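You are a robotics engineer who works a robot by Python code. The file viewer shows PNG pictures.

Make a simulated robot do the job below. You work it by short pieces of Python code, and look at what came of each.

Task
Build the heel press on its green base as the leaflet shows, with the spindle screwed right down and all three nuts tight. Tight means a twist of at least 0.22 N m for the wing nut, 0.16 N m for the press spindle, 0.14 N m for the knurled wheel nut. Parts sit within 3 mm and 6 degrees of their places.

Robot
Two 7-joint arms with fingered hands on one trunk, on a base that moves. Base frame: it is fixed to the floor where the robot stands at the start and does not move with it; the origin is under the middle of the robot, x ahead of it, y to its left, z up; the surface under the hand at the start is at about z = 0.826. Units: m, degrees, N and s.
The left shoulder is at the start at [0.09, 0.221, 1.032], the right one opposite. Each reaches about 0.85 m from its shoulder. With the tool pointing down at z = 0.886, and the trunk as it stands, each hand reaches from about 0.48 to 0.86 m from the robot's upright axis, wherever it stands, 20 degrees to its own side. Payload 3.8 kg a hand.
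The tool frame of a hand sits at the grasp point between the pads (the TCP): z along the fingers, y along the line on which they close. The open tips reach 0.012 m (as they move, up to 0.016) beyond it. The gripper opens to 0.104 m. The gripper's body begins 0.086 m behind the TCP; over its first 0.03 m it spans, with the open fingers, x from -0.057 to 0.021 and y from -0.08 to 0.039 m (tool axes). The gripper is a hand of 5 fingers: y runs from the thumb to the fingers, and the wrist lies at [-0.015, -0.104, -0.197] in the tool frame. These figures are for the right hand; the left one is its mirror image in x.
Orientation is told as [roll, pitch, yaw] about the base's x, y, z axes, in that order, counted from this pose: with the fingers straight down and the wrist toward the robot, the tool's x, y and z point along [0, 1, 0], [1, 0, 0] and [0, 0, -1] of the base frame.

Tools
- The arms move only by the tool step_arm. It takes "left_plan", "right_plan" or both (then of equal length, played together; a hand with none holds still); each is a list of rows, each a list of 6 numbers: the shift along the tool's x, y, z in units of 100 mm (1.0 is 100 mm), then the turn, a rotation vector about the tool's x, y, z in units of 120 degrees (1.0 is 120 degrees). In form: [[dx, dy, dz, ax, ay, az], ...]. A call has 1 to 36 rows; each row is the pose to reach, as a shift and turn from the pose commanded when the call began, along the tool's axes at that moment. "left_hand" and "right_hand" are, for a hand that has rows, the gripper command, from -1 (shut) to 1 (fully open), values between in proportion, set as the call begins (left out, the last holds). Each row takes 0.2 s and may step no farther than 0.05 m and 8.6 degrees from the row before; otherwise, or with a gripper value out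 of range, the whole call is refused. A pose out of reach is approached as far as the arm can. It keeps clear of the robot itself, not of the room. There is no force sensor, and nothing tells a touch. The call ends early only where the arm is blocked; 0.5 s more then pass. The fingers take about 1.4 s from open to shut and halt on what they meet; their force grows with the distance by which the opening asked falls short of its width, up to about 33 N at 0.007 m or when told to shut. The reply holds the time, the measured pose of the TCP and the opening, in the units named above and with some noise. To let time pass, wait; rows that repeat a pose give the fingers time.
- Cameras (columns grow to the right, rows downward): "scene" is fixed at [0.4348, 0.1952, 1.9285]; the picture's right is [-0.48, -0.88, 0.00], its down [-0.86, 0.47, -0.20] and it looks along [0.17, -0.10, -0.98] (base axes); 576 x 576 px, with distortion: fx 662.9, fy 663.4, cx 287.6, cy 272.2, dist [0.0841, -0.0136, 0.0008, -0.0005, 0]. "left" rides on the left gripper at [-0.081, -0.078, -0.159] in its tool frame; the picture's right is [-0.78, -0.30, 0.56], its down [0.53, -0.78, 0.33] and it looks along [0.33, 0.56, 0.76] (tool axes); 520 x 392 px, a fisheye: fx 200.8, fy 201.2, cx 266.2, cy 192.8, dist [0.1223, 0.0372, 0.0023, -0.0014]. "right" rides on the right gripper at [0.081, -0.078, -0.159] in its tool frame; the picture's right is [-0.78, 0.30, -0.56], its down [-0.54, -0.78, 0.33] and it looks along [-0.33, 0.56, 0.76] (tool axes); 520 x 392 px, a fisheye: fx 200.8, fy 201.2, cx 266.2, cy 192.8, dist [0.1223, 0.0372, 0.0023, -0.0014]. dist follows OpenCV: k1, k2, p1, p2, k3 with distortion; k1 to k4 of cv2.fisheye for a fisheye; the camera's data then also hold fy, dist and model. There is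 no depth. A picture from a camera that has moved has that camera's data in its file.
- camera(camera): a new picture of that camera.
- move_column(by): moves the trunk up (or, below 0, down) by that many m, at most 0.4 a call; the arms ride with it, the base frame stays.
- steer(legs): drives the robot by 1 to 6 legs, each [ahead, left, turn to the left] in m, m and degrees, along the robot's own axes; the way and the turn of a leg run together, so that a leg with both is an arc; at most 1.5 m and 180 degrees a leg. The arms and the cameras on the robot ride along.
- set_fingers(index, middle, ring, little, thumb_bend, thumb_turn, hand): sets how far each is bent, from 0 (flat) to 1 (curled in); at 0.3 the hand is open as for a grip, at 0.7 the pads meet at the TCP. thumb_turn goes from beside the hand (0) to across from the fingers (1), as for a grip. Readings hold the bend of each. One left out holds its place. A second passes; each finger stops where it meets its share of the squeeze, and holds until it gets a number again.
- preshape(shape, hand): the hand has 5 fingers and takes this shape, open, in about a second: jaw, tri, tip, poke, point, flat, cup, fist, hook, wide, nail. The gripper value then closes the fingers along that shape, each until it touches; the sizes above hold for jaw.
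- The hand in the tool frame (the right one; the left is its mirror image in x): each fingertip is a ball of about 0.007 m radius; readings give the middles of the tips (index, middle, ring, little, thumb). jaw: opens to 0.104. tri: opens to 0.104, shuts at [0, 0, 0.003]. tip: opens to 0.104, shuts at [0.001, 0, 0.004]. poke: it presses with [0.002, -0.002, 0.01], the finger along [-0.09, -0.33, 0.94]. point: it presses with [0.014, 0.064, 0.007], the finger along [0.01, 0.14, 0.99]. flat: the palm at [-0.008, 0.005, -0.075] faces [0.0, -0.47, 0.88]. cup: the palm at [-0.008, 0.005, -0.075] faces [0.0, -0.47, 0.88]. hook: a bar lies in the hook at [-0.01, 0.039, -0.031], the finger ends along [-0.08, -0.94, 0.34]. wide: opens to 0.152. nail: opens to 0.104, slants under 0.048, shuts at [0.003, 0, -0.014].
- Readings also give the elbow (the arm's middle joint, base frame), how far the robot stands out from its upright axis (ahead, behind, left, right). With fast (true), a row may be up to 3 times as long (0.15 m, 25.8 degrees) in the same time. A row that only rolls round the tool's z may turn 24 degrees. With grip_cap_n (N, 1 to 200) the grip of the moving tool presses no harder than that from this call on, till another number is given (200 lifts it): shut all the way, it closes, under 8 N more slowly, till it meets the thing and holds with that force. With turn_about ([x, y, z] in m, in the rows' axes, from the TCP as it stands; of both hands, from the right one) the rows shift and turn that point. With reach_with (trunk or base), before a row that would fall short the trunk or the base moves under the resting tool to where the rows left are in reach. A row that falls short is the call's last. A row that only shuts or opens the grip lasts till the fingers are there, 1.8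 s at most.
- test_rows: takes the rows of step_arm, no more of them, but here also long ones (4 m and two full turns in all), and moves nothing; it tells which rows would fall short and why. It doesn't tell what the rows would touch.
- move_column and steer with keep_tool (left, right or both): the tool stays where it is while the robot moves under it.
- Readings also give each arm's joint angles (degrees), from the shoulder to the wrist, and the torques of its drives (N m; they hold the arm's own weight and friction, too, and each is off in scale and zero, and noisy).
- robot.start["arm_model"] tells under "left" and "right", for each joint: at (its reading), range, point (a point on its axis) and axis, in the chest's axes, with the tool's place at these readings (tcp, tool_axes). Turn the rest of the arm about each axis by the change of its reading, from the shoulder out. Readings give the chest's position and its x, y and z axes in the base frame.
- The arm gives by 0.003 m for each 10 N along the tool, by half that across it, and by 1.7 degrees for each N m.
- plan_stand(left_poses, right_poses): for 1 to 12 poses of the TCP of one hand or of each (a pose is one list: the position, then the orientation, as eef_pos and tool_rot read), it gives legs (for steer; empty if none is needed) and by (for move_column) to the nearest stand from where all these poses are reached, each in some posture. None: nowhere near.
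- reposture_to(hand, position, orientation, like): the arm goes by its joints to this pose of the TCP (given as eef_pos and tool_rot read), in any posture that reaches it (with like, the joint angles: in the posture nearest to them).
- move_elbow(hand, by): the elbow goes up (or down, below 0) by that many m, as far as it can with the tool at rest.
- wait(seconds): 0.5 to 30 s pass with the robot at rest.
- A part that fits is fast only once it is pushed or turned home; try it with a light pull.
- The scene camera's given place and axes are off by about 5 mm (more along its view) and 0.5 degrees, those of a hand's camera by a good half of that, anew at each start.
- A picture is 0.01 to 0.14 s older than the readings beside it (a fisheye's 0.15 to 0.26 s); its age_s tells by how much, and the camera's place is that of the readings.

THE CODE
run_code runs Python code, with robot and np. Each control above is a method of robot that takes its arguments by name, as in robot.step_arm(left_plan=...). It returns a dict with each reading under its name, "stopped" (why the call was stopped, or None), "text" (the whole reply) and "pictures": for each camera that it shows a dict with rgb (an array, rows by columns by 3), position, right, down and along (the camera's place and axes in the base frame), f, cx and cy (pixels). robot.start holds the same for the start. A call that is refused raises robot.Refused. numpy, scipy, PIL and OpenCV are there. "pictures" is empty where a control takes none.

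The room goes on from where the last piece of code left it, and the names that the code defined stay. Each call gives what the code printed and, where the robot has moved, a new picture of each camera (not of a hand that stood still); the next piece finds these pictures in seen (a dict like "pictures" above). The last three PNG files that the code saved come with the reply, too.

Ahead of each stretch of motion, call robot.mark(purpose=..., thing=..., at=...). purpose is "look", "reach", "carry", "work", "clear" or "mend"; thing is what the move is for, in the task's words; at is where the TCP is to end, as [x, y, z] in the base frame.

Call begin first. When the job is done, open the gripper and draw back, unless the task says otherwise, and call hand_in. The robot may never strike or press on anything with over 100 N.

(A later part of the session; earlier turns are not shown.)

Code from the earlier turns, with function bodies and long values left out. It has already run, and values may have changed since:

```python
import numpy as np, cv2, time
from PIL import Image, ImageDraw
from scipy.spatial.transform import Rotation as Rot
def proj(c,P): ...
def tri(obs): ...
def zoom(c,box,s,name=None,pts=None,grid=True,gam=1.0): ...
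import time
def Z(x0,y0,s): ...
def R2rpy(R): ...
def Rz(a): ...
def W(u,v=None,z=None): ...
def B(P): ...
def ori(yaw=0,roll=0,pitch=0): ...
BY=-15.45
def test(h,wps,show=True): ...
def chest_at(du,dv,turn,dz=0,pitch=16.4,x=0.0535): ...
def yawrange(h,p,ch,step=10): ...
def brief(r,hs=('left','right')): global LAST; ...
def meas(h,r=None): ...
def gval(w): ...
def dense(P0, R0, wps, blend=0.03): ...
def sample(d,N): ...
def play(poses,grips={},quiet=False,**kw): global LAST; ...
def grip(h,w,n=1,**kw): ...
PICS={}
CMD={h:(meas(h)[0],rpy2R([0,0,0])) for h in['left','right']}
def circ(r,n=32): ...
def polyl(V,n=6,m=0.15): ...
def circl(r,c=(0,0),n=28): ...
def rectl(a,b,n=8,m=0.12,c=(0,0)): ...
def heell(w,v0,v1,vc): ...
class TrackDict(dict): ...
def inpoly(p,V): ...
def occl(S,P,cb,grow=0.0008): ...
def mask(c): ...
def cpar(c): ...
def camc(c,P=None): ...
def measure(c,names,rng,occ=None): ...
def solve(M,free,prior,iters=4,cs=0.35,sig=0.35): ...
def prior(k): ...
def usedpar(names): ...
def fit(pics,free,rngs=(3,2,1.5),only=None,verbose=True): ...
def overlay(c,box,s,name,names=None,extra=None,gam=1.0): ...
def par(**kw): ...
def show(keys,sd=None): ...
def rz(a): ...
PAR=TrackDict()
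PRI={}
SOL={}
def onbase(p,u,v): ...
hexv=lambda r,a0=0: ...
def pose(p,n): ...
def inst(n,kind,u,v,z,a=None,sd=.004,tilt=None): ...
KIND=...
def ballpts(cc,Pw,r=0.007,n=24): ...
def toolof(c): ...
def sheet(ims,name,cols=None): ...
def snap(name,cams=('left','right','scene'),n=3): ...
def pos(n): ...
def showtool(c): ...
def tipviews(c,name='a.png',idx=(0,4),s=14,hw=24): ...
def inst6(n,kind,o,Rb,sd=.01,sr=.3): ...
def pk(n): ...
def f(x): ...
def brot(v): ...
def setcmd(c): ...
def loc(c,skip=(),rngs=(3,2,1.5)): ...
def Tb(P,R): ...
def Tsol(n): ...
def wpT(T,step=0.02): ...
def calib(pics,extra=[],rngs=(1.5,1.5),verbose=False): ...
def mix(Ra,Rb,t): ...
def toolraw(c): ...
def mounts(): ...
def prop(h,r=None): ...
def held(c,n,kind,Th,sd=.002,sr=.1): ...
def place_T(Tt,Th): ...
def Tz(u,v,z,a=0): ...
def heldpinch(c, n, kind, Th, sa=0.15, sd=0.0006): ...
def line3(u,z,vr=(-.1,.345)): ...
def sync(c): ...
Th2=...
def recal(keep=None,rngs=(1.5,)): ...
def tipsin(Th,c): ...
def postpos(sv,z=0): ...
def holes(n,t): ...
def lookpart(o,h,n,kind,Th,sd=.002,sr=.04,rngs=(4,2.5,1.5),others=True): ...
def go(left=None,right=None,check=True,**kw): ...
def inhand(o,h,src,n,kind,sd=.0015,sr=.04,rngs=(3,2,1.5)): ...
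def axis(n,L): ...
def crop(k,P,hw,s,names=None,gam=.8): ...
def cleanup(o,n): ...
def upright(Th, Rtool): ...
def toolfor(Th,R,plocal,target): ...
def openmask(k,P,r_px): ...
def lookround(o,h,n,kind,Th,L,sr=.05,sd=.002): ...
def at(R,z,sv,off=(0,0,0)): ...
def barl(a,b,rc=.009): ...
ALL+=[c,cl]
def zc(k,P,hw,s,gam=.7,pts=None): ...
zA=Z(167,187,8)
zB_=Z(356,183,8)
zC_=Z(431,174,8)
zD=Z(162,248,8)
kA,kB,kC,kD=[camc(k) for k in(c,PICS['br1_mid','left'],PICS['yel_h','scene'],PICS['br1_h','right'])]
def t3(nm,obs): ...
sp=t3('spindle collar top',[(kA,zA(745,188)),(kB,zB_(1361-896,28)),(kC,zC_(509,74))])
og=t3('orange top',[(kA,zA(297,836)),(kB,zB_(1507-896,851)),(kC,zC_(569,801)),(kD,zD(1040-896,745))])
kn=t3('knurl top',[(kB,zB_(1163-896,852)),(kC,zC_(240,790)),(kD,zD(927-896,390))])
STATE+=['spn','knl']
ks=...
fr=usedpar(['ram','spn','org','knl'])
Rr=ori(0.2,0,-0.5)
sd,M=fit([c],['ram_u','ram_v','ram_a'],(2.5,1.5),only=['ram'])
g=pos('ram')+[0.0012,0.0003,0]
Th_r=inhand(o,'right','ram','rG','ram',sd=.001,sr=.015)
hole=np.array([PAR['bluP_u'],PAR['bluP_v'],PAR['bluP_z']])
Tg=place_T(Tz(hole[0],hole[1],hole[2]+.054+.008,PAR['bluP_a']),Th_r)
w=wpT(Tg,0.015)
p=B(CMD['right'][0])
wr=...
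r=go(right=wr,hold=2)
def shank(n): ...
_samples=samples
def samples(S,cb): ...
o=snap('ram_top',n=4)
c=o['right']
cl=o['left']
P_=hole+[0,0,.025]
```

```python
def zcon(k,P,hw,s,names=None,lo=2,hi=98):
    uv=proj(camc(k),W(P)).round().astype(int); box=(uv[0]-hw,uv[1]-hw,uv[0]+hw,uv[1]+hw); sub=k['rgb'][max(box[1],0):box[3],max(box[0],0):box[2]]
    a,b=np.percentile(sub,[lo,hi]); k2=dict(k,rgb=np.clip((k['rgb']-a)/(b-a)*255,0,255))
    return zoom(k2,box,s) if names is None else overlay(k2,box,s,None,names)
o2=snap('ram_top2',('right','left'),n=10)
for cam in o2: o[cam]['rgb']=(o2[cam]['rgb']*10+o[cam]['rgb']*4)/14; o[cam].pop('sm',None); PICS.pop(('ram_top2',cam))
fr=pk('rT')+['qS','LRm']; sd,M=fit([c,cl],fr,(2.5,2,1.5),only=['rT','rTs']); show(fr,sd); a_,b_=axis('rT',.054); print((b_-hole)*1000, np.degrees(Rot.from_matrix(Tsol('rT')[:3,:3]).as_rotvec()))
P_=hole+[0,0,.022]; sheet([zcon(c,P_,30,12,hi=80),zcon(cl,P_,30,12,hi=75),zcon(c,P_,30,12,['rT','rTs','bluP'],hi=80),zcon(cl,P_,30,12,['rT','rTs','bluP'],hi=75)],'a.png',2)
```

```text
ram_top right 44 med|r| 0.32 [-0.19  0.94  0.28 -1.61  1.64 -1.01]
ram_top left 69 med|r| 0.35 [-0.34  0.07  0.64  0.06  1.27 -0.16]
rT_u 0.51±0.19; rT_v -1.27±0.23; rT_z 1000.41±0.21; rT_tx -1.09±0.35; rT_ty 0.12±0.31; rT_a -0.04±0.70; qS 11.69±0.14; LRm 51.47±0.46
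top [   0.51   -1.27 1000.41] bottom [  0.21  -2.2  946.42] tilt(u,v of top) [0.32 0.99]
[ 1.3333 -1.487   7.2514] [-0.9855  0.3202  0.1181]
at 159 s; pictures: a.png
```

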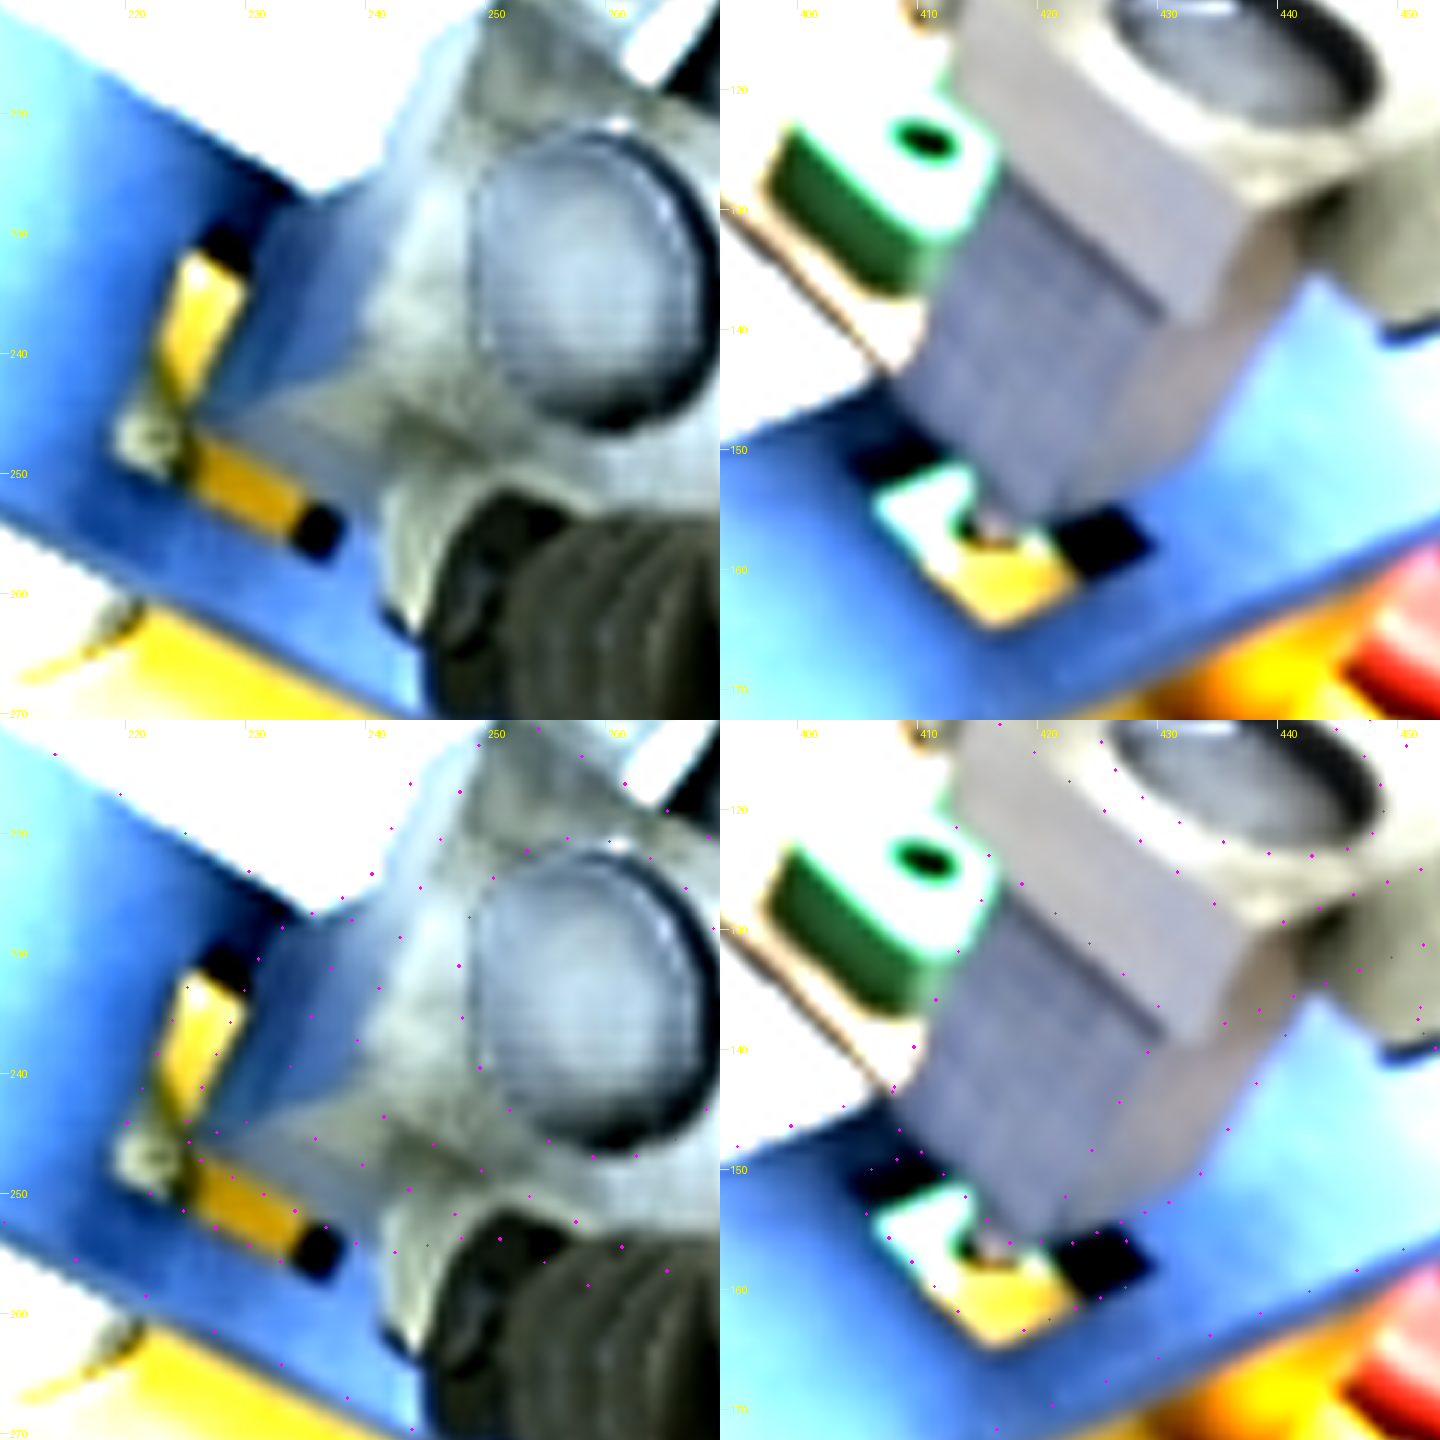

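```python
CMD['right']=toolof(c); Th_r2=np.linalg.inv(Tb(*toolof(c)))@Tsol('rT'); cleanup(o,'rT'); cleanup(o,'rTs'); PAR['hRm']=.0135
w=wpT(place_T(Tz(hole[0],hole[1],hole[2]+.054+.004,np.radians(0.25)),Th_r2),0.003); p=w[0]
r=go(right=[w+(.0005,),(p-[0,0,.02],w[1],.004)],hold=2); print(r['right_fingertips'],r['right_joint torques'])
o=snap('ram_in',('right','left'),n=5); c=o['right']; cl=o['left']
Th_r3=lookpart(o,'right','rT2','ram',Th_r2,sd=.0015,sr=.04); shank('rT2')
for k in o.values(): k['sol'].append('rT2s')
sd,M=fit([c,cl],pk('rT2'),(2,1.5),only=['rT2','rT2s']); a_,b_=axis('rT2',.054); print((b_-hole)*1000); Th_r3=np.linalg.inv(Tb(*toolof(c)))@Tsol('rT2'); tipsin(Th_r3,c)
P_=hole+[0,0,.015]; sheet([zcon(c,P_,30,10,hi=80),zcon(cl,P_,30,10,hi=75)],'a.png',2)
```

```text
t 160.7 stopped None
right [ 0.0008 -0.0012  0.9776] [ 0.4  -0.5   0.35] w 0.0291 q [ 113.   10. -102.   88. -113.   83.  -84.] el [-0.13 -0.34  1.22]
  err mm [ 0.4 -0.7  0.4] deg [-0.23  0.24 -0.05]
[[0.0093, 0.0214, 0.0047], [-0.0088, 0.0214, 0.0047], [-0.0253, -0.0041, -0.0653], [-0.0368, -0.0064, -0.071], [-0.0007, -0.0249, 0.0028]] [19.11, 2.09, 7.76, -2.54, -1.0, 0.1, -0.05]
ram_in right tool [  1.3  -0.3 977.4] [ 0.39 -0.57  0.27] | read [  0.8  -1.2 977.6] | cmd [  0.4  -0.5 977.2] [ 0.63 -0.74  0.39]
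ram_in right 34 med|r| 0.23 [-0.21 -0.92  0.02 -0.17  1.49 -0.77]
ram_in left 57 med|r| 0.26 [-0.35 -0.2   0.91 -0.47  1.31 -0.13]
rT2_u -0.23±0.19; rT2_v -0.74±0.21; rT2_z 977.30±0.23; rT2_tx 0.82±0.46; rT2_ty 0.92±0.59; rT2_a -0.09±0.65
ram_in right 34 med|r| 0.25 [-0.21 -0.92  0.02 -0.17  1.49 -0.77]
ram_in left 61 med|r| 0.26 [-0.35 -0.2   0.91 -0.47  1.31 -0.13]
top [ -0.24  -0.75 977.31] bottom [ -1.32  -0.24 923.32] tilt(u,v of top) [ 1.15 -0.54]
[ -0.2001   0.469  -15.8473]
tips in part [array([23. ,  9.8, -3.9]), array([23.1, -8.3, -3.9]), array([-23.3,  -0.4,  -3.4])]
at 161 s; pictures: scene, right, a.png
```

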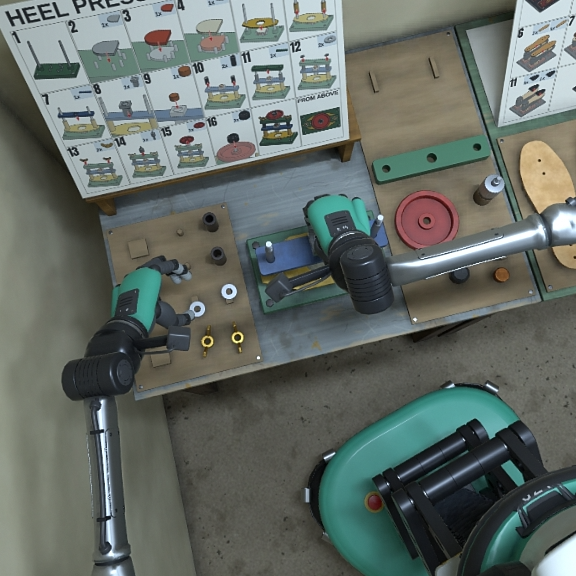

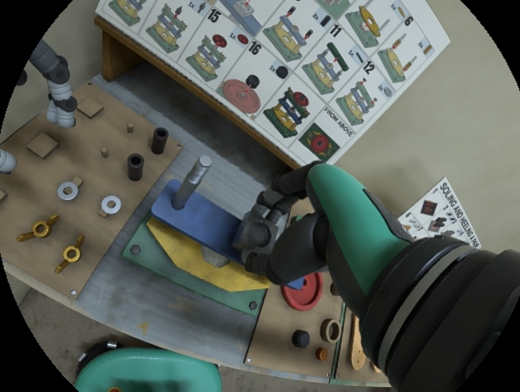

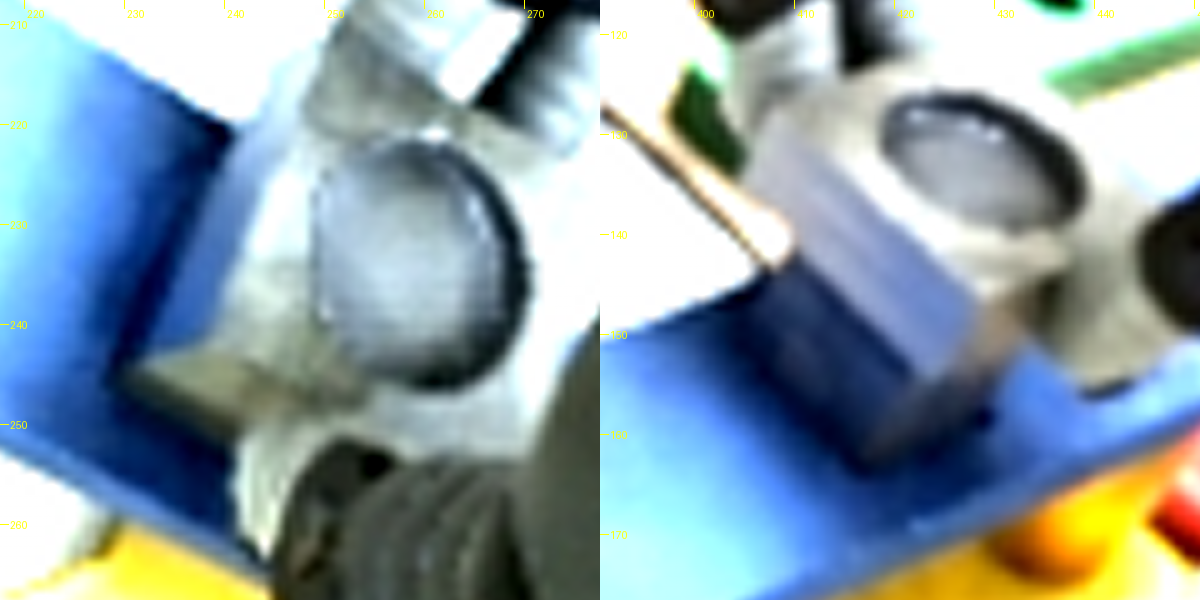

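```python
cleanup(o,'rT2'); cleanup(o,'rT2s'); CMD['right']=toolof(c); p=B(CMD['right'][0])+[-.0006,0,0]; R1=CMD['right'][1]
r=go(right=[((p[0],p[1],.9528),R1,.005)]); print(r['right_joint torques'])
robot.mark(purpose='clear',thing='ram',at=list(W(0,0,1.04)))
r=grip('right',0.05,n=2,quiet=True)
inst('ramP','ram',hole[0],hole[1],.953,a=0.,sd=.002); STATE.append('ramP')
PAR['rOg']=.0118; Ro=ori(-75,0,-0.5); g=np.array([-.0942,-.2892,.8378])+Rz(-75)@[0.003,0.0003,0]
robot.mark(purpose='reach',thing='orange pad',at=list(W(g)))
wr=[((p[0],p[1],1.04),ori(),.04,.025),((-0.015,-.14,1.05),ori(-8),.045,.05),(g+[0,0,.08],ori(-70),.045,.03),(g+[0,0,.022],Ro,.025)]
r=go(right=wr,hold=2); print(r['right_fingertips'])
o=snap('org_h',n=5); c=o['right']; cl=o['left']; cs=o['scene']; loc(c,['org']); loc(cl,['ramP'])
sd,M=fit([cl,cs],pk('ramP'),(2.5,1.5),only=['ramP']); show(pk('ramP'),sd)
sheet([crop(c,pos('org'),60,6),crop(cl,pos('ramP'),40,9),crop(cs,pos('ramP'),25,9)],'a.png',2)
```

```text
t 162.1 stopped None
right [-0.0004 -0.0018  0.9526] [ 0.4  -0.5   0.35] w 0.0291 q [ 111.   10. -104.   89. -115.   82.  -82.] el [-0.12 -0.34  1.21]
  err mm [-1.1 -1.5 -0.2] deg [0.01 0.07 0.08]
[18.12, 1.91, 7.36, -2.36, -0.86, 0.04, -0.05]
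t 167.8 stopped None
right [-0.0933 -0.2935  0.8589] [  0.3   -0.3  -74.95] w 0.0495 q [ 115.   38. -124.  122.  -97.  100.   -8.] el [-0.14 -0.49  1.2 ]
  err mm [-0.2 -1.5 -0.9] deg [ 0.27 -0.24  0.05]
[[0.0089, 0.0319, 0.0049], [-0.0089, 0.0318, 0.0045], [-0.0246, -0.0076, -0.0558], [-0.0367, -0.0081, -0.0625], [-0.0001, -0.0337, 0.0022]]
org_h right 202 med|r| 0.28 [-0.7   0.97 -0.15 -0.17 -0.57 -1.81]
org_h right tool [ -93.  -291.6  858. ] [  0.21  -0.38 -74.89] | read [ -93.3 -293.5  858.9] | cmd [ -93.1 -292.   859.8] [  0.   -0.5 -75. ]
org_h left 761 med|r| 0.16 [-0.77 -0.04  1.56 -0.71  1.71 -0.12]
org_h left tool [-30.5 215.1 960.4] [-24.63  -0.26   0.16] | read [-30.7 214.6 960.6] | cmd [-30.6 214.8 960. ] [-24.76  -0.23   0.12]
org_h left 61 med|r| 0.20 [-0.77 -0.04  1.56 -0.71  1.71 -0.12]
org_h scene 62 med|r| 0.15 [0 0 0 0 0 0]
ramP_u -1.44±0.10; ramP_v -1.61±0.13; ramP_z 952.65±0.17; ramP_a 0.19±0.44
at 168 s; pictures: scene, right, a.png
```

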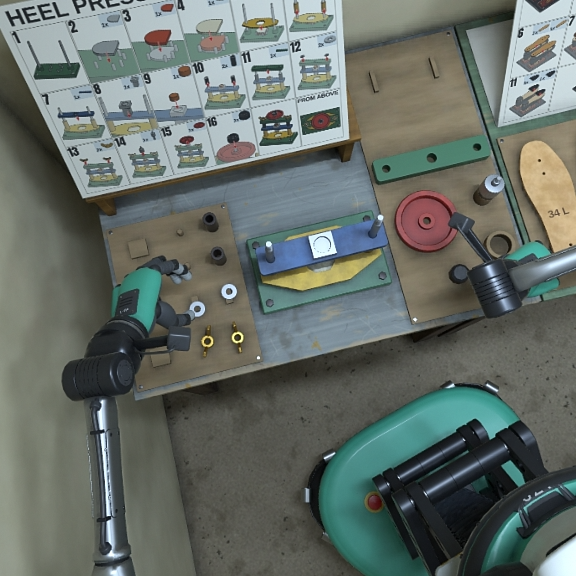

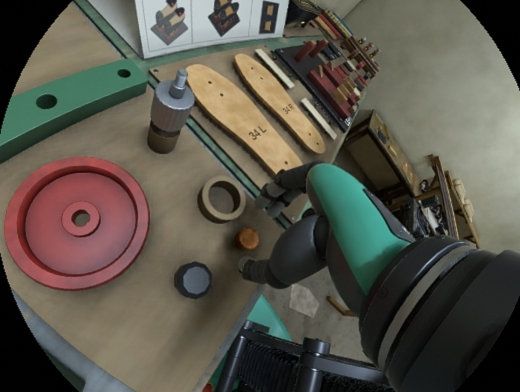

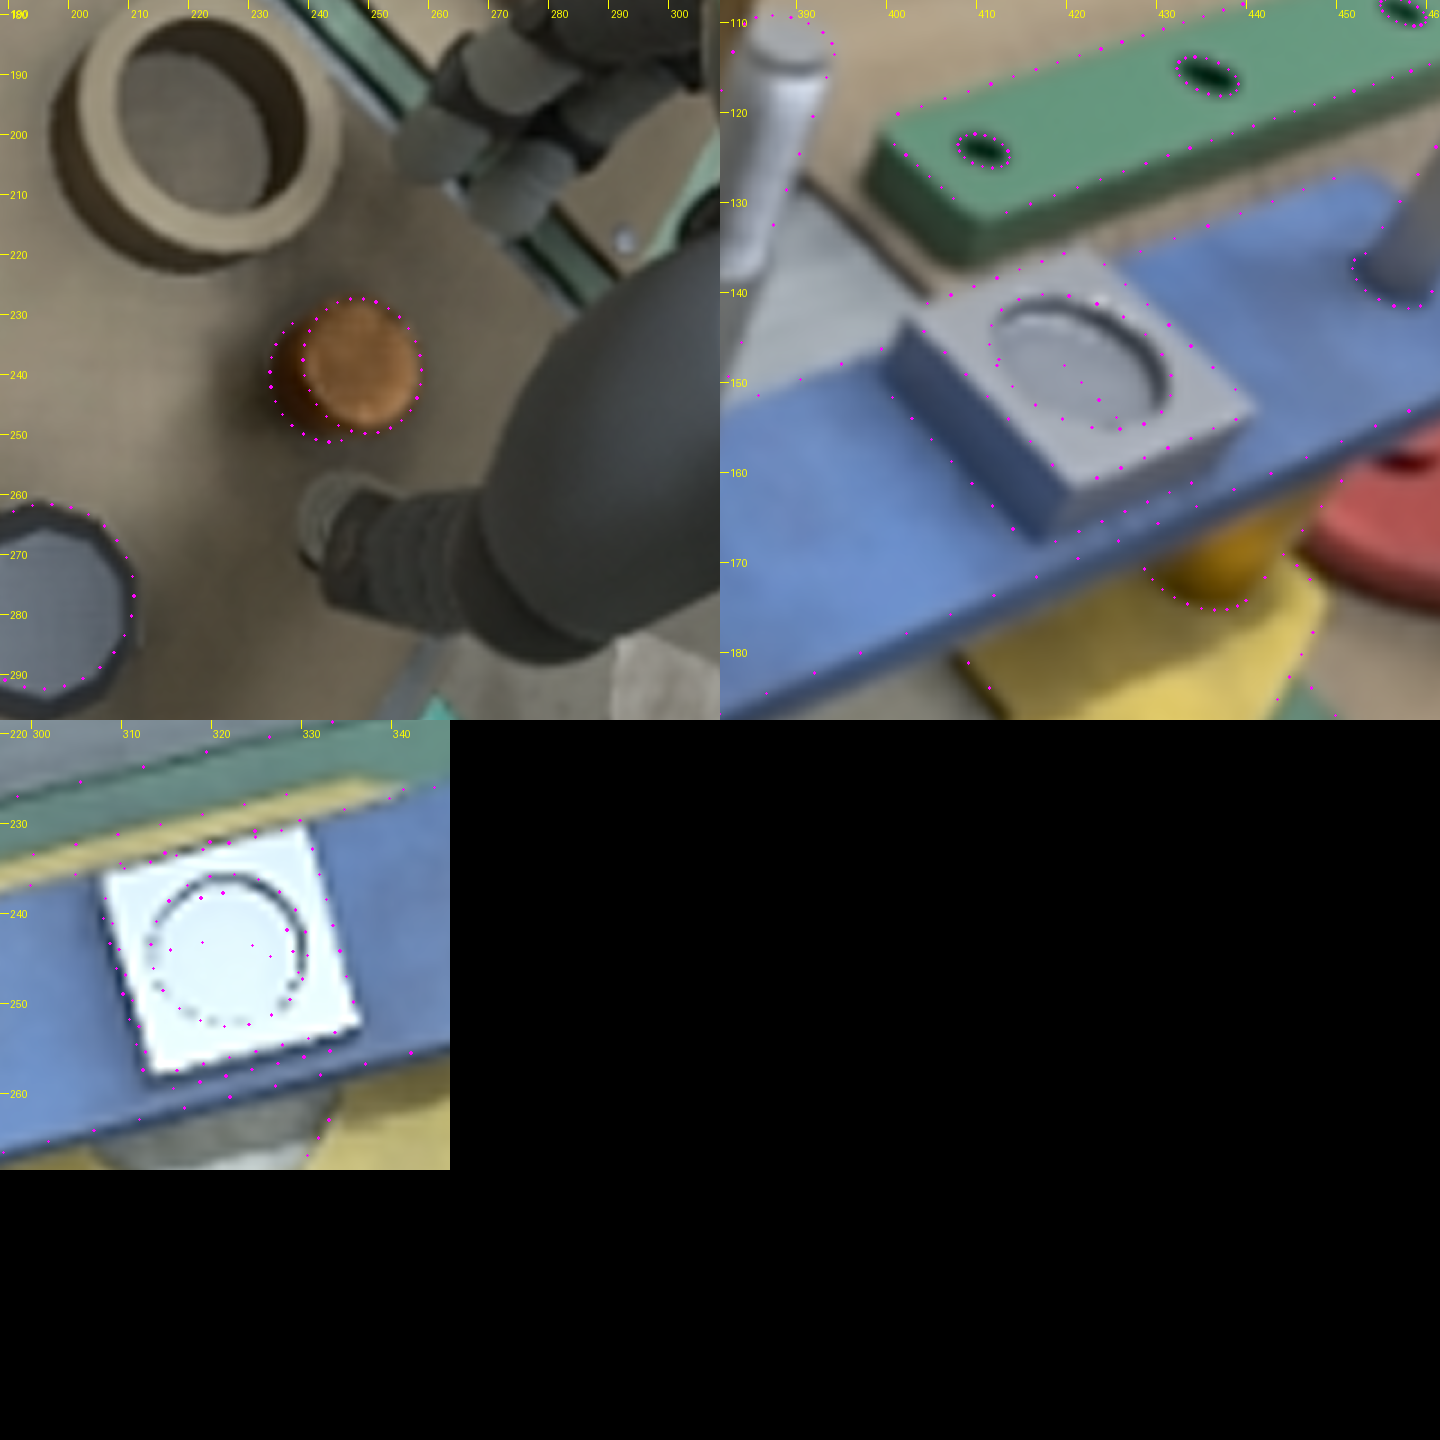

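```python
STATE.remove('knl')
for k in PICS.values():
    if 'sol' in k: k['sol']=[n for n in k['sol'] if n!='knl']
ALL+=[c,cl]; ALL=list({id(k):k for k in ALL}.values()); mounts()
t0=time.time(); sd=recal(); print(time.time()-t0,len(ALL)); showtool(c); show(pk('org')+['rOg','hOg']+pk('ramP')+pk('bluP')+['rRc'])
sync(c); g=np.array([PAR['org_u'],PAR['org_v'],.8378])+Rz(-75)@[0.0035,0.0002,0]
r=go(right=[(g+[0,0,.012],Ro,.004,.002),(g,Ro,.006)],rw=0.036); print(r['right_joint torques'])
r=grip('right',0.0,n=6,grip_cap_n=6); print(r['right_fingertips'],r['right_joint torques'])
o=snap('org_g',('right',),n=5); c=o['right']; openmask(c,pos('org'),13)
Th_o=inhand(o,'right','org','oG','orange',sd=.0015,sr=.01); tipsin(Th_o,c); crop(c,pos('org'),30,10,['oG']).save('a.png'); cleanup(o,'oG')
```

```text
scene.c0 3.67±0.57; scene.c1 3.77±0.69; scene.c2 7.63±0.67; scene.c3 3.45±0.57; scene.c4 -2.30±0.46; scene.c5 5.98±0.66; left.c0 1.04±0.31; left.c1 -0.02±0.30; left.c2 -2.56±0.35; left.c3 2.73±0.46; left.c4 8.25±0.44; left.c5 -3.77±0.63; right.c0 3.01±0.38; right.c1 -0.56±0.36; right.c2 -1.56±0.38; right.c3 6.15±0.68; right.c4 -0.43±0.61; right.c5 -3.76±0.69
B_u -1.16; B_v -0.87; B_a 0.10; zP 840.96; zC 861.13; zT 1028.70; bk1_z 870.80
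27.04480743408203 38
org_h right tool [ -93.7 -292.4  858.3] [  0.12  -0.29 -74.9 ] | read [ -93.3 -293.5  858.9] | cmd [ -93.1 -292.   859.8] [  0.   -0.5 -75. ]
org_u -94.59; org_v -288.94; org_z 838.26; rOg 10.96; hOg 13.62; ramP_u -1.92; ramP_v -1.07; ramP_z 953.31; ramP_a 0.28; bluP_u -1.11; bluP_v -1.16; bluP_z 939.08; bluP_a 0.47; rRc 13.12
t 169.4 stopped None
right [-0.0918 -0.2912  0.8378] [  0.3   -0.3  -74.95] w 0.0364 q [ 114.   36. -126.  121.  -98.   98.   -7.] el [-0.13 -0.48  1.2 ]
  err mm [1.7 1.  0. ] deg [ 0.27 -0.24  0.05]
[13.9, 0.43, 4.95, -0.19, 0.04, 0.71, -0.15]
t 171.1 stopped None
right [-0.0926 -0.2929  0.8381] [  0.2   -0.3  -74.95] w 0.0143 q [ 114.   37. -126.  121.  -98.   98.   -7.] el [-0.13 -0.48  1.2 ]
  err mm [ 0.9 -0.6  0.3] deg [ 0.25 -0.14  0.05]
[[0.009, 0.0129, 0.005], [-0.0076, 0.0124, 0.0048], [-0.0251, -0.0065, -0.0594], [-0.0346, -0.0083, -0.0667], [-0.0003, -0.0184, 0.0039]] [13.7, -0.33, 4.59, -0.79, 0.0, 0.73, -0.13]
org_g right tool [ -93.5 -291.5  838. ] [  0.2   -0.2  -74.86] | read [ -92.6 -292.9  838.1] | cmd [ -93.5 -292.3  837.8] [  0.   -0.5 -75. ]
org_g right 29 med|r| 0.42 [ 0.6   0.93 -0.62  0.33  0.22 -0.36]
oG_u -93.40±0.43; oG_v -288.29±0.63; oG_z 839.20±1.08; oG_tx -0.23±0.56; oG_ty 0.27±0.56; oG_a 0.00±0.57
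tips in part [array([ 12. , -13.3,  -6.1]), array([ -4.1, -17.2,  -6.1]), array([-5.1, 14.5, -5.1])]
at 171 s; pictures: scene, right, a.png
```

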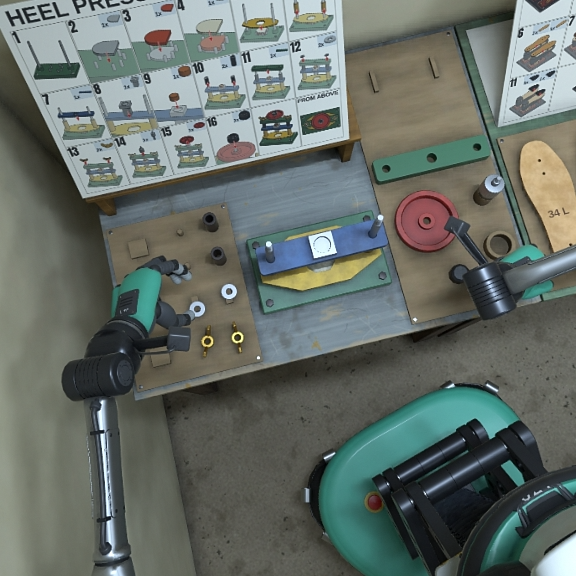

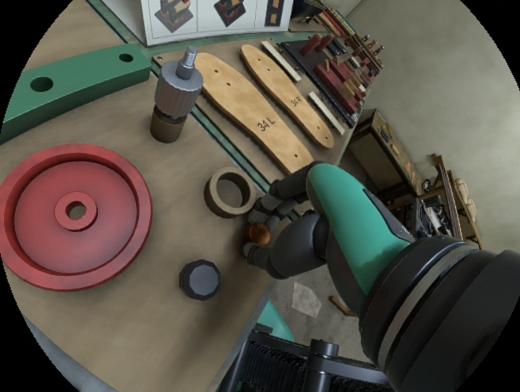

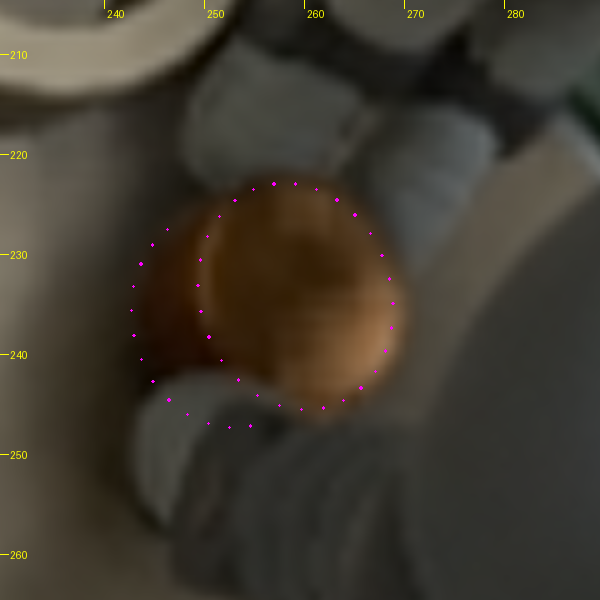

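```python
print(STATE)
print(np.round(Th_o,4))
print({h:(np.round(B(CMD[h][0])*1000,1),np.round(R2rpy(CMD[h][1]),1)) for h in CMD})
print(np.round(B(toolof(c)[0])*1000,1))
oo=snap('chk0')
Image.fromarray(oo['scene']['rgb'].astype(np.uint8)).resize((1152,1152),Image.LANCZOS).save('a.png')
Image.fromarray(np.hstack([oo['left']['rgb'],oo['right']['rgb']]).astype(np.uint8)).resize((1872,706),Image.LANCZOS).save('b.png')
print(LAST['text'])
```

```text
['plate', 'bolt11', 'bolt1-1', 'bolt-11', 'bolt-1-1', 'colL', 'postL', 'thrL', 'colR', 'postR', 'thrR', 'n11', 'n1-1', 'n31', 'n3-1', 'n41', 'n4-1', 'bk1', 'bk2', 'wa1', 'wa2', 'wn1', 'wn2', 'grn', 'whl', 'org', 'whP', 'yelP', 'b2P', 'b1P', 'bluP', 'spn', 'ramP']
[[ 0.9653  0.2611  0.009   0.0009]
 [ 0.2611 -0.9653  0.0008 -0.0031]
 [ 0.0089  0.0016 -1.     -0.0012]
 [ 0.      0.      0.      1.    ]]
{'left': (array([-30.6, 214.8, 960. ]), array([-24.8,  -0.2, -15.3])), 'right': (array([ -93.5, -292.3,  837.8]), array([  0. ,  -0.5, -90.4]))}
[ -93.5 -291.5  838. ]
t: 171.1
left_eef_pos: [0.6499, 0.249, 0.9605]
left_tool_rot: [-24.7, -0.3, -15.5]
left_width: 0.0406
left_shape: tri
left_bend: [0.54, 0.54, 0.95, 0.96, 0.54, 1.0]
left_fingertips: [[-0.0091, 0.0286, 0.0038], [0.009, 0.0281, 0.0034], [0.025, -0.0073, -0.0552], [0.036, -0.0096, -0.0615], [0.0009, -0.0286, 0.0022]]
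left_joint angles: [84.8, 67.9, -75.0, 90.0, 104.8, -52.8, 8.0]
left_joint torques: [10.87, 1.22, 8.57, 0.44, 0.23, 0.68, -0.06]
left_elbow: [0.2576, 0.4595, 1.1201]
right_eef_pos: [0.4551, -0.2238, 0.8381]
right_tool_rot: [0.2, -0.3, -90.4]
right_width: 0.0143
right_shape: tri
right_bend: [0.66, 0.65, 0.98, 0.99, 0.62, 1.0]
right_fingertips: [[0.009, 0.0129, 0.005], [-0.0076, 0.0124, 0.0048], [-0.0251, -0.0065, -0.0594], [-0.0346, -0.0083, -0.0667], [-0.0003, -0.0184, 0.0039]]
right_joint angles: [114.0, 36.6, -126.2, 121.2, -98.0, 97.8, -7.4]
right_joint torques: [13.7, -0.33, 4.59, -0.79, 0.0, 0.73, -0.13]
right_elbow: [0.3672, -0.3958, 1.1962]
right joints allow a turn about the tool's z of: [210.0, -130.0]
trunk travel left (down, up): [-0.225, 0.231]
robot x, y, heading: [0.0761, -0.0205, 0.1]
stands out: [0.646, 0.365, 0.546, 0.446]
chest position: [0.0837, -0.0211, 1.1505]
chest axes: [[0.9898, -0.0001, -0.1426], [0.0001, 1.0, -0.0001], [0.1426, 0.0001, 0.9898]]
at 171 s; pictures: a.png, b.png
```

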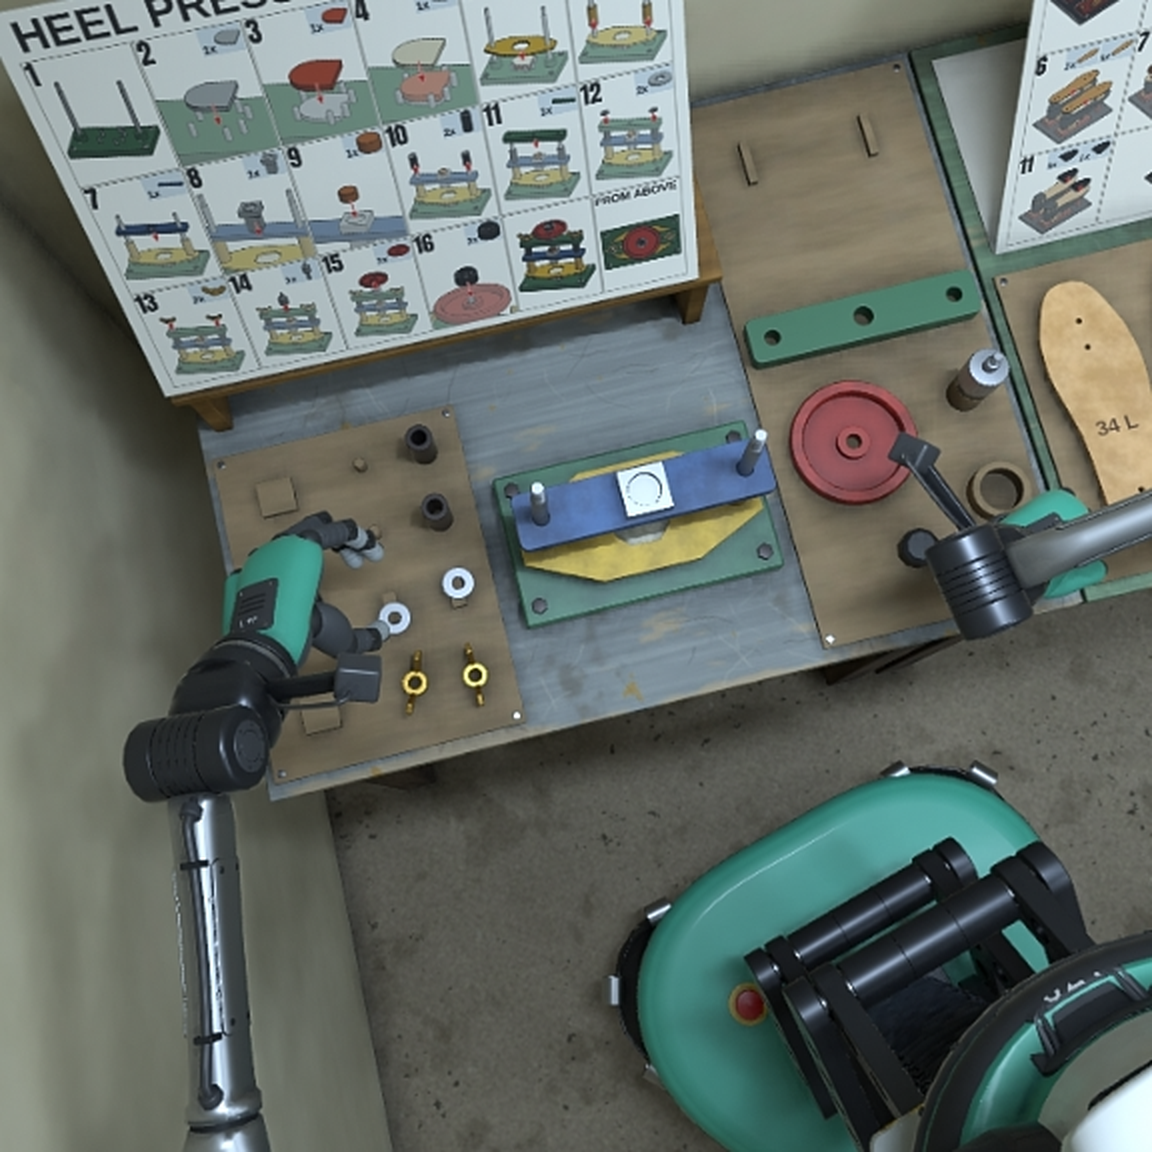

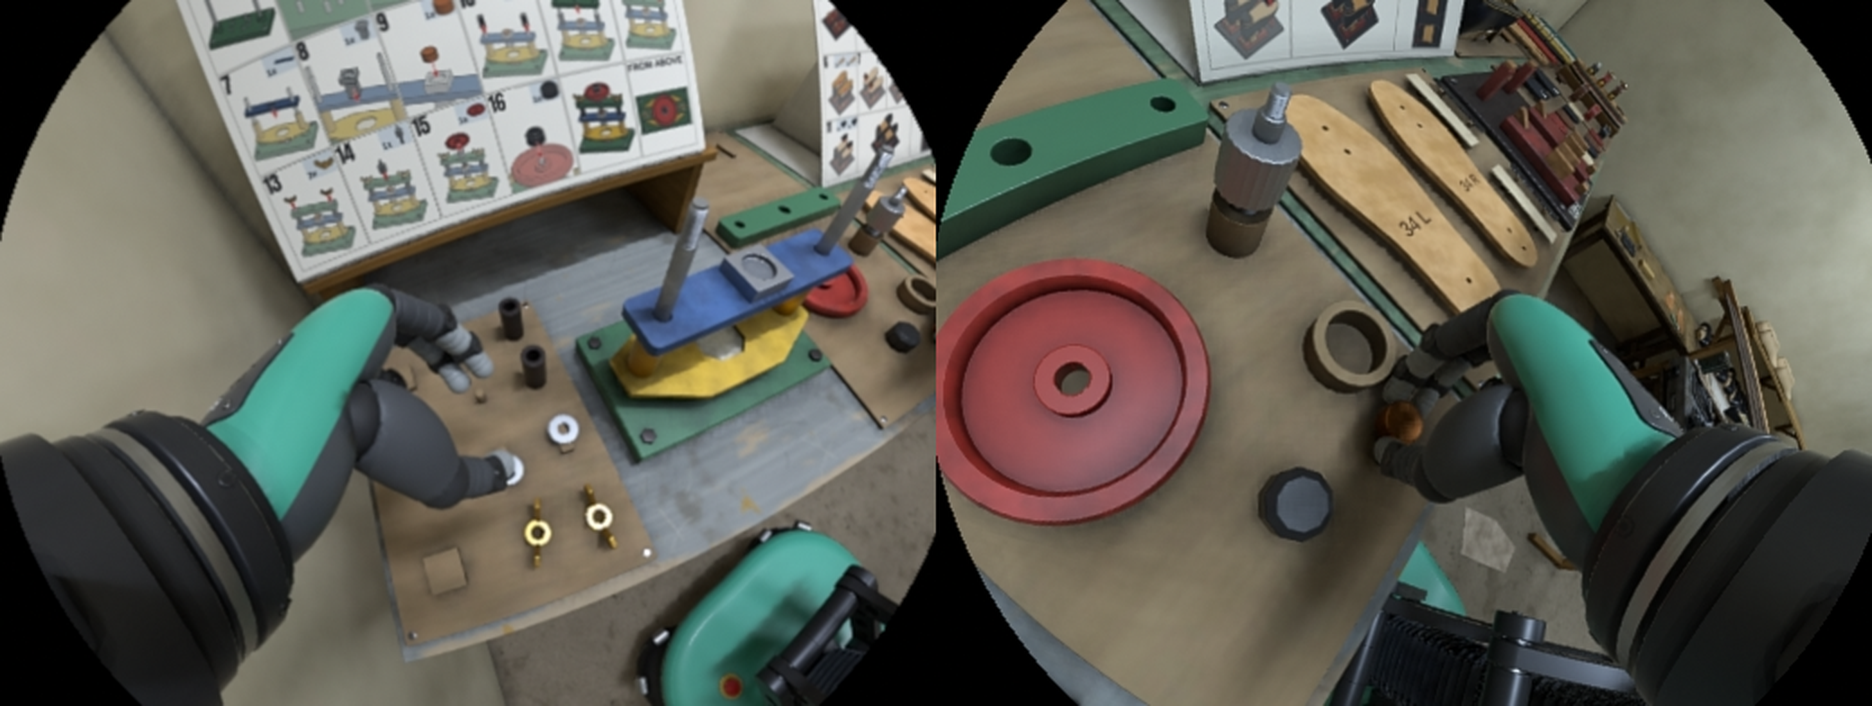

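View /workdir/runs/start0/leaf.png

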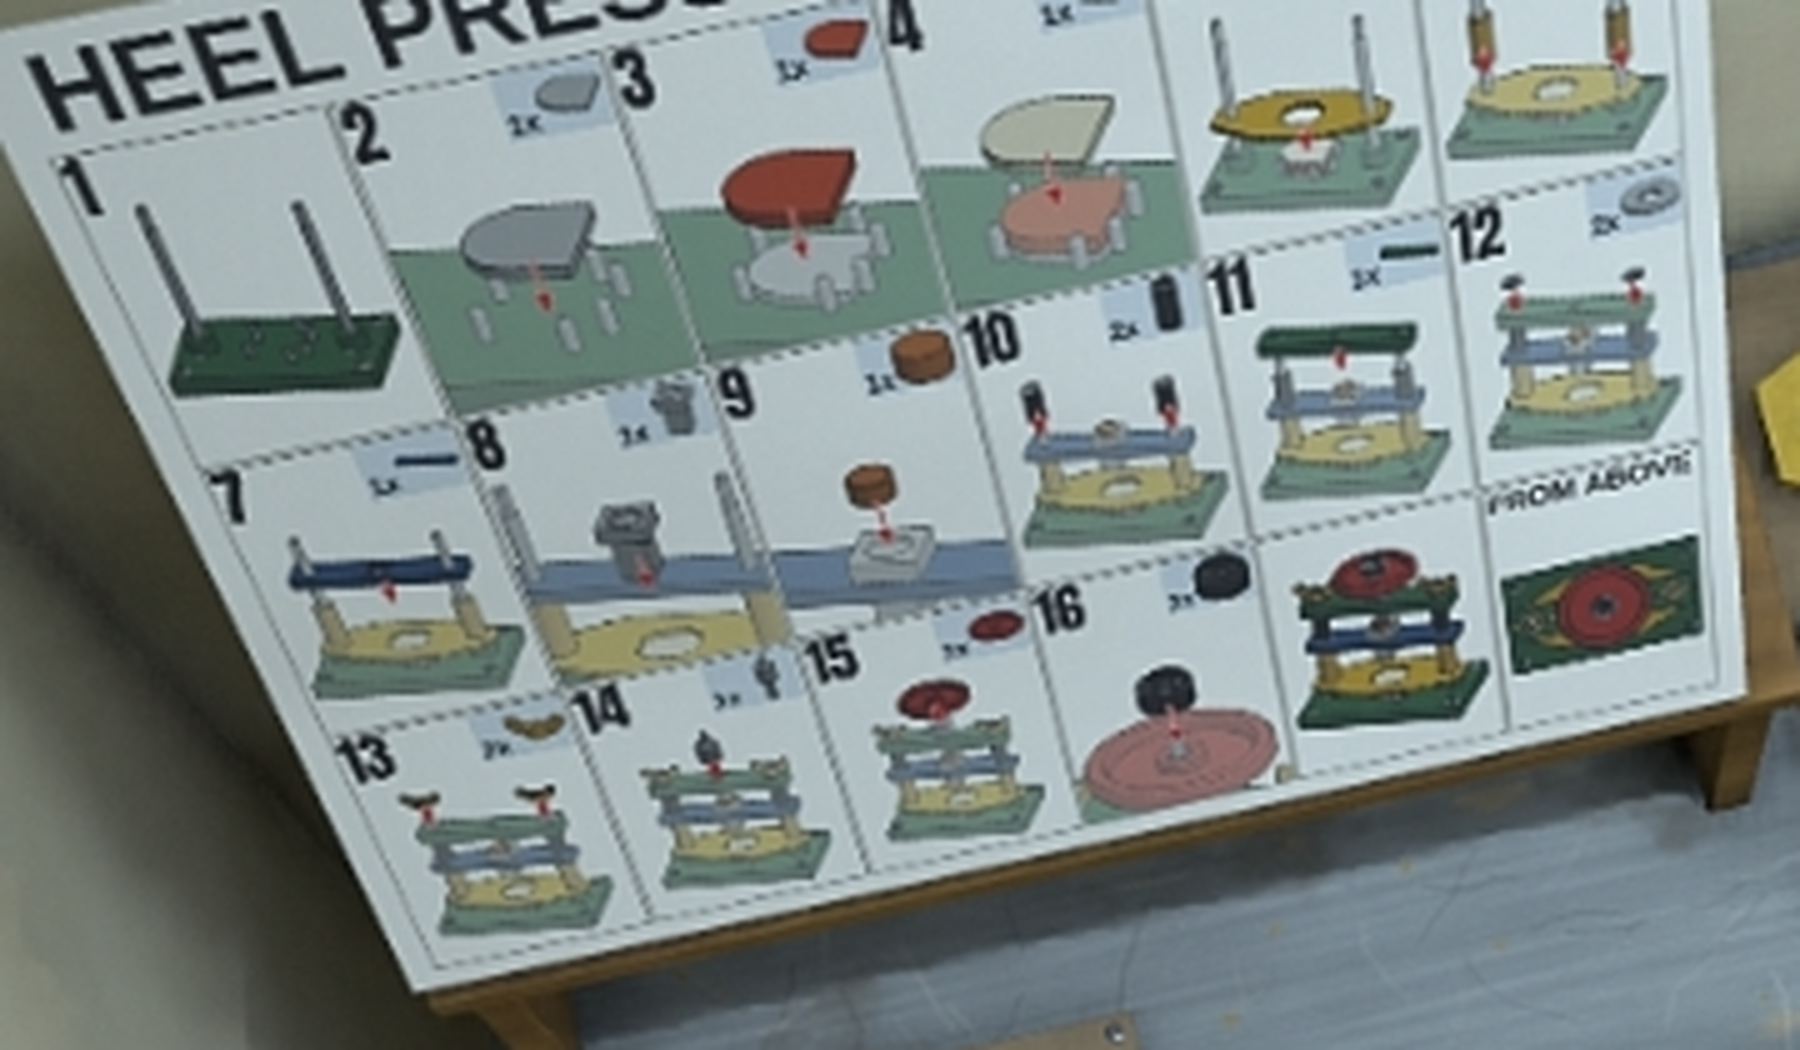

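```python
STATE.remove('org'); CMD['right']=toolof(c)
g0=B(CMD['right'][0]); Rg0=CMD['right'][1]
ramc=pos('ramP'); print(ramc)
R0o=ori(0,0,-0.5)
Th=Th_o
ph=np.array([ramc[0],ramc[1],0.985])-Rz(-BY)@R0o@Th[:3,3]
print(ph)
wp=[(g0+[0,0,0.03],Rg0,0.012,0.01),(np.array([-0.07,-0.25,0.98]),ori(-50,0,-0.5),0.045,0.05),(np.array([-0.02,-0.13,1.065]),ori(-15,0,-0.5),0.045,0.04),(np.array([ph[0],ph[1]-0.0,1.06]),R0o,0.04,0.02),(ph,R0o,0.025)]
ps=go(right=wp,dry=True)
for P,R in ps['right']: print(np.round(B(P)*1000),np.round(R2rpy(R)[2]-BY))
```

```text
[-0.0019 -0.0011  0.9533]
[ 0.0012 -0.002   0.9838]
18 rows; every row is in reach
right fingertips at the last pose, as now bent (base frame): [[0.639, 0.036, 0.977], [0.635, 0.02, 0.976], [0.611, 0.01, 1.041], [0.607, 0.0, 1.047], [0.606, 0.036, 0.978]]
[ -93. -292.  849.] -75.0
[ -93. -291.  861.] -75.0
[ -92. -290.  873.] -74.0
[ -88. -281.  896.] -69.0
[ -81. -269.  929.] -61.0
[ -73. -254.  961.] -54.0
[ -64. -234.  987.] -46.0
[ -54. -211. 1008.] -39.0
[ -43. -185. 1026.] -31.0
[ -32. -159. 1045.] -23.0
[ -22. -131. 1058.] -16.0
[ -14.  -95. 1064.] -11.0
[  -8.  -58. 1062.] -7.0
[  -2.  -21. 1061.] -2.0
[   1.   -2. 1046.] -0.0
[   1.   -2. 1022.] -0.0
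[  1.  -2. 998.] -0.0
[  1.  -2. 984.] -0.0
at 171 s; pictures: scene
```

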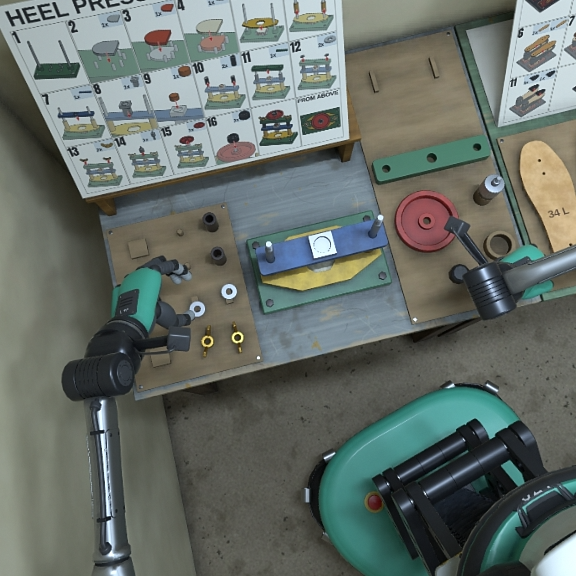

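```python
robot.mark(purpose='carry',thing='orange pad',at=list(W(ph)))
r=go(right=wp,hold=2)
o=snap('org_v'); c=o['right']
for k in o.values(): loc(k)
showtool(c)
Th2,tp,bt=lookround(o,'right','orgH','orange',Th_o,0.0136)
print(np.round(Th2,4),tp,bt, tipsin(Th2,c))
P=np.array([ramc[0],ramc[1],0.968])
sheet([crop(o['right'],P,24,12,['orgH','ramP']),crop(o['left'],P,24,12,['orgH','ramP']),crop(o['scene'],P,24,12,['orgH','ramP']),crop(o['right'],P,24,12,[]),crop(o['left'],P,24,12,[]),crop(o['scene'],P,24,12,[])],'a.png',3)
```

```text
t 175.3 stopped None
right [ 0.0028 -0.0034  0.983 ] [-0.4  -0.3  -0.25] w 0.0138 q [ 119.    8. -108.   88. -106.   79.  -83.] el [-0.14 -0.34  1.25]
  err mm [ 1.6 -1.5 -0.8] deg [-0.4   0.2  -0.25]
org_v left 657 med|r| 0.15 [-0.42 -0.14  0.86 -0.2   1.54 -0.1 ]
org_v left tool [-30.7 214.9 960.3] [-24.66  -0.27   0.14] | read [-30.7 214.7 960.4] | cmd [-30.6 214.8 960. ] [-24.76  -0.23   0.12]
org_v right 567 med|r| 0.18 [-0.39 -0.77  1.02 -0.13  1.56 -0.92]
org_v right tool [  2.8  -3.  981.7] [-0.38 -0.28 -0.22] | read [  2.8  -3.4 983. ] | cmd [  1.2  -2.  983.8] [-0.  -0.5 -0. ]
org_v scene 554 med|r| 0.21 [-0.17 -0.03 -0.04 -0.1   0.18 -0.02]
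Traceback (most recent call last):
  File "code93", line 4, in <module>
    for k in o.values(): loc(k)
                         ~~~^^^
  File "code25", line 5, in loc
    sd,M=fit([c],cpar(c)[1],rngs,only=[n for n in c['sol'] if n not in skip]); showtool(c); return sd
                                                                               ~~~~~~~~^^^
  File "code16", line 11, in showtool
    P,R=toolof(c); print(c['name'],c['cam'],'tool',np.round(B(P)*1000,1),np.round(R2rpy(R)-[0,0,BY],2),'| read',np.round(B(c['tool'][0])*1000,1),'| cmd',np.round(B(CMD[c['cam']][0])*1000,1),np.round(R2rpy(CMD[c['cam']][1])-[0,0,BY],2))
        ~~~~~~^^^
  File "code15", line 14, in toolof
    P={k:PAR.get(k,0.) for k in cpar(c)[1]}; cc=camc(c,P); t,Rm=MOUNT[c['cam']]; R=camR(cc).T@Rm.T
                                                                ~~~~~^^^^^^^^^^
KeyError: 'scene'
at 175 s; pictures: scene, right
```

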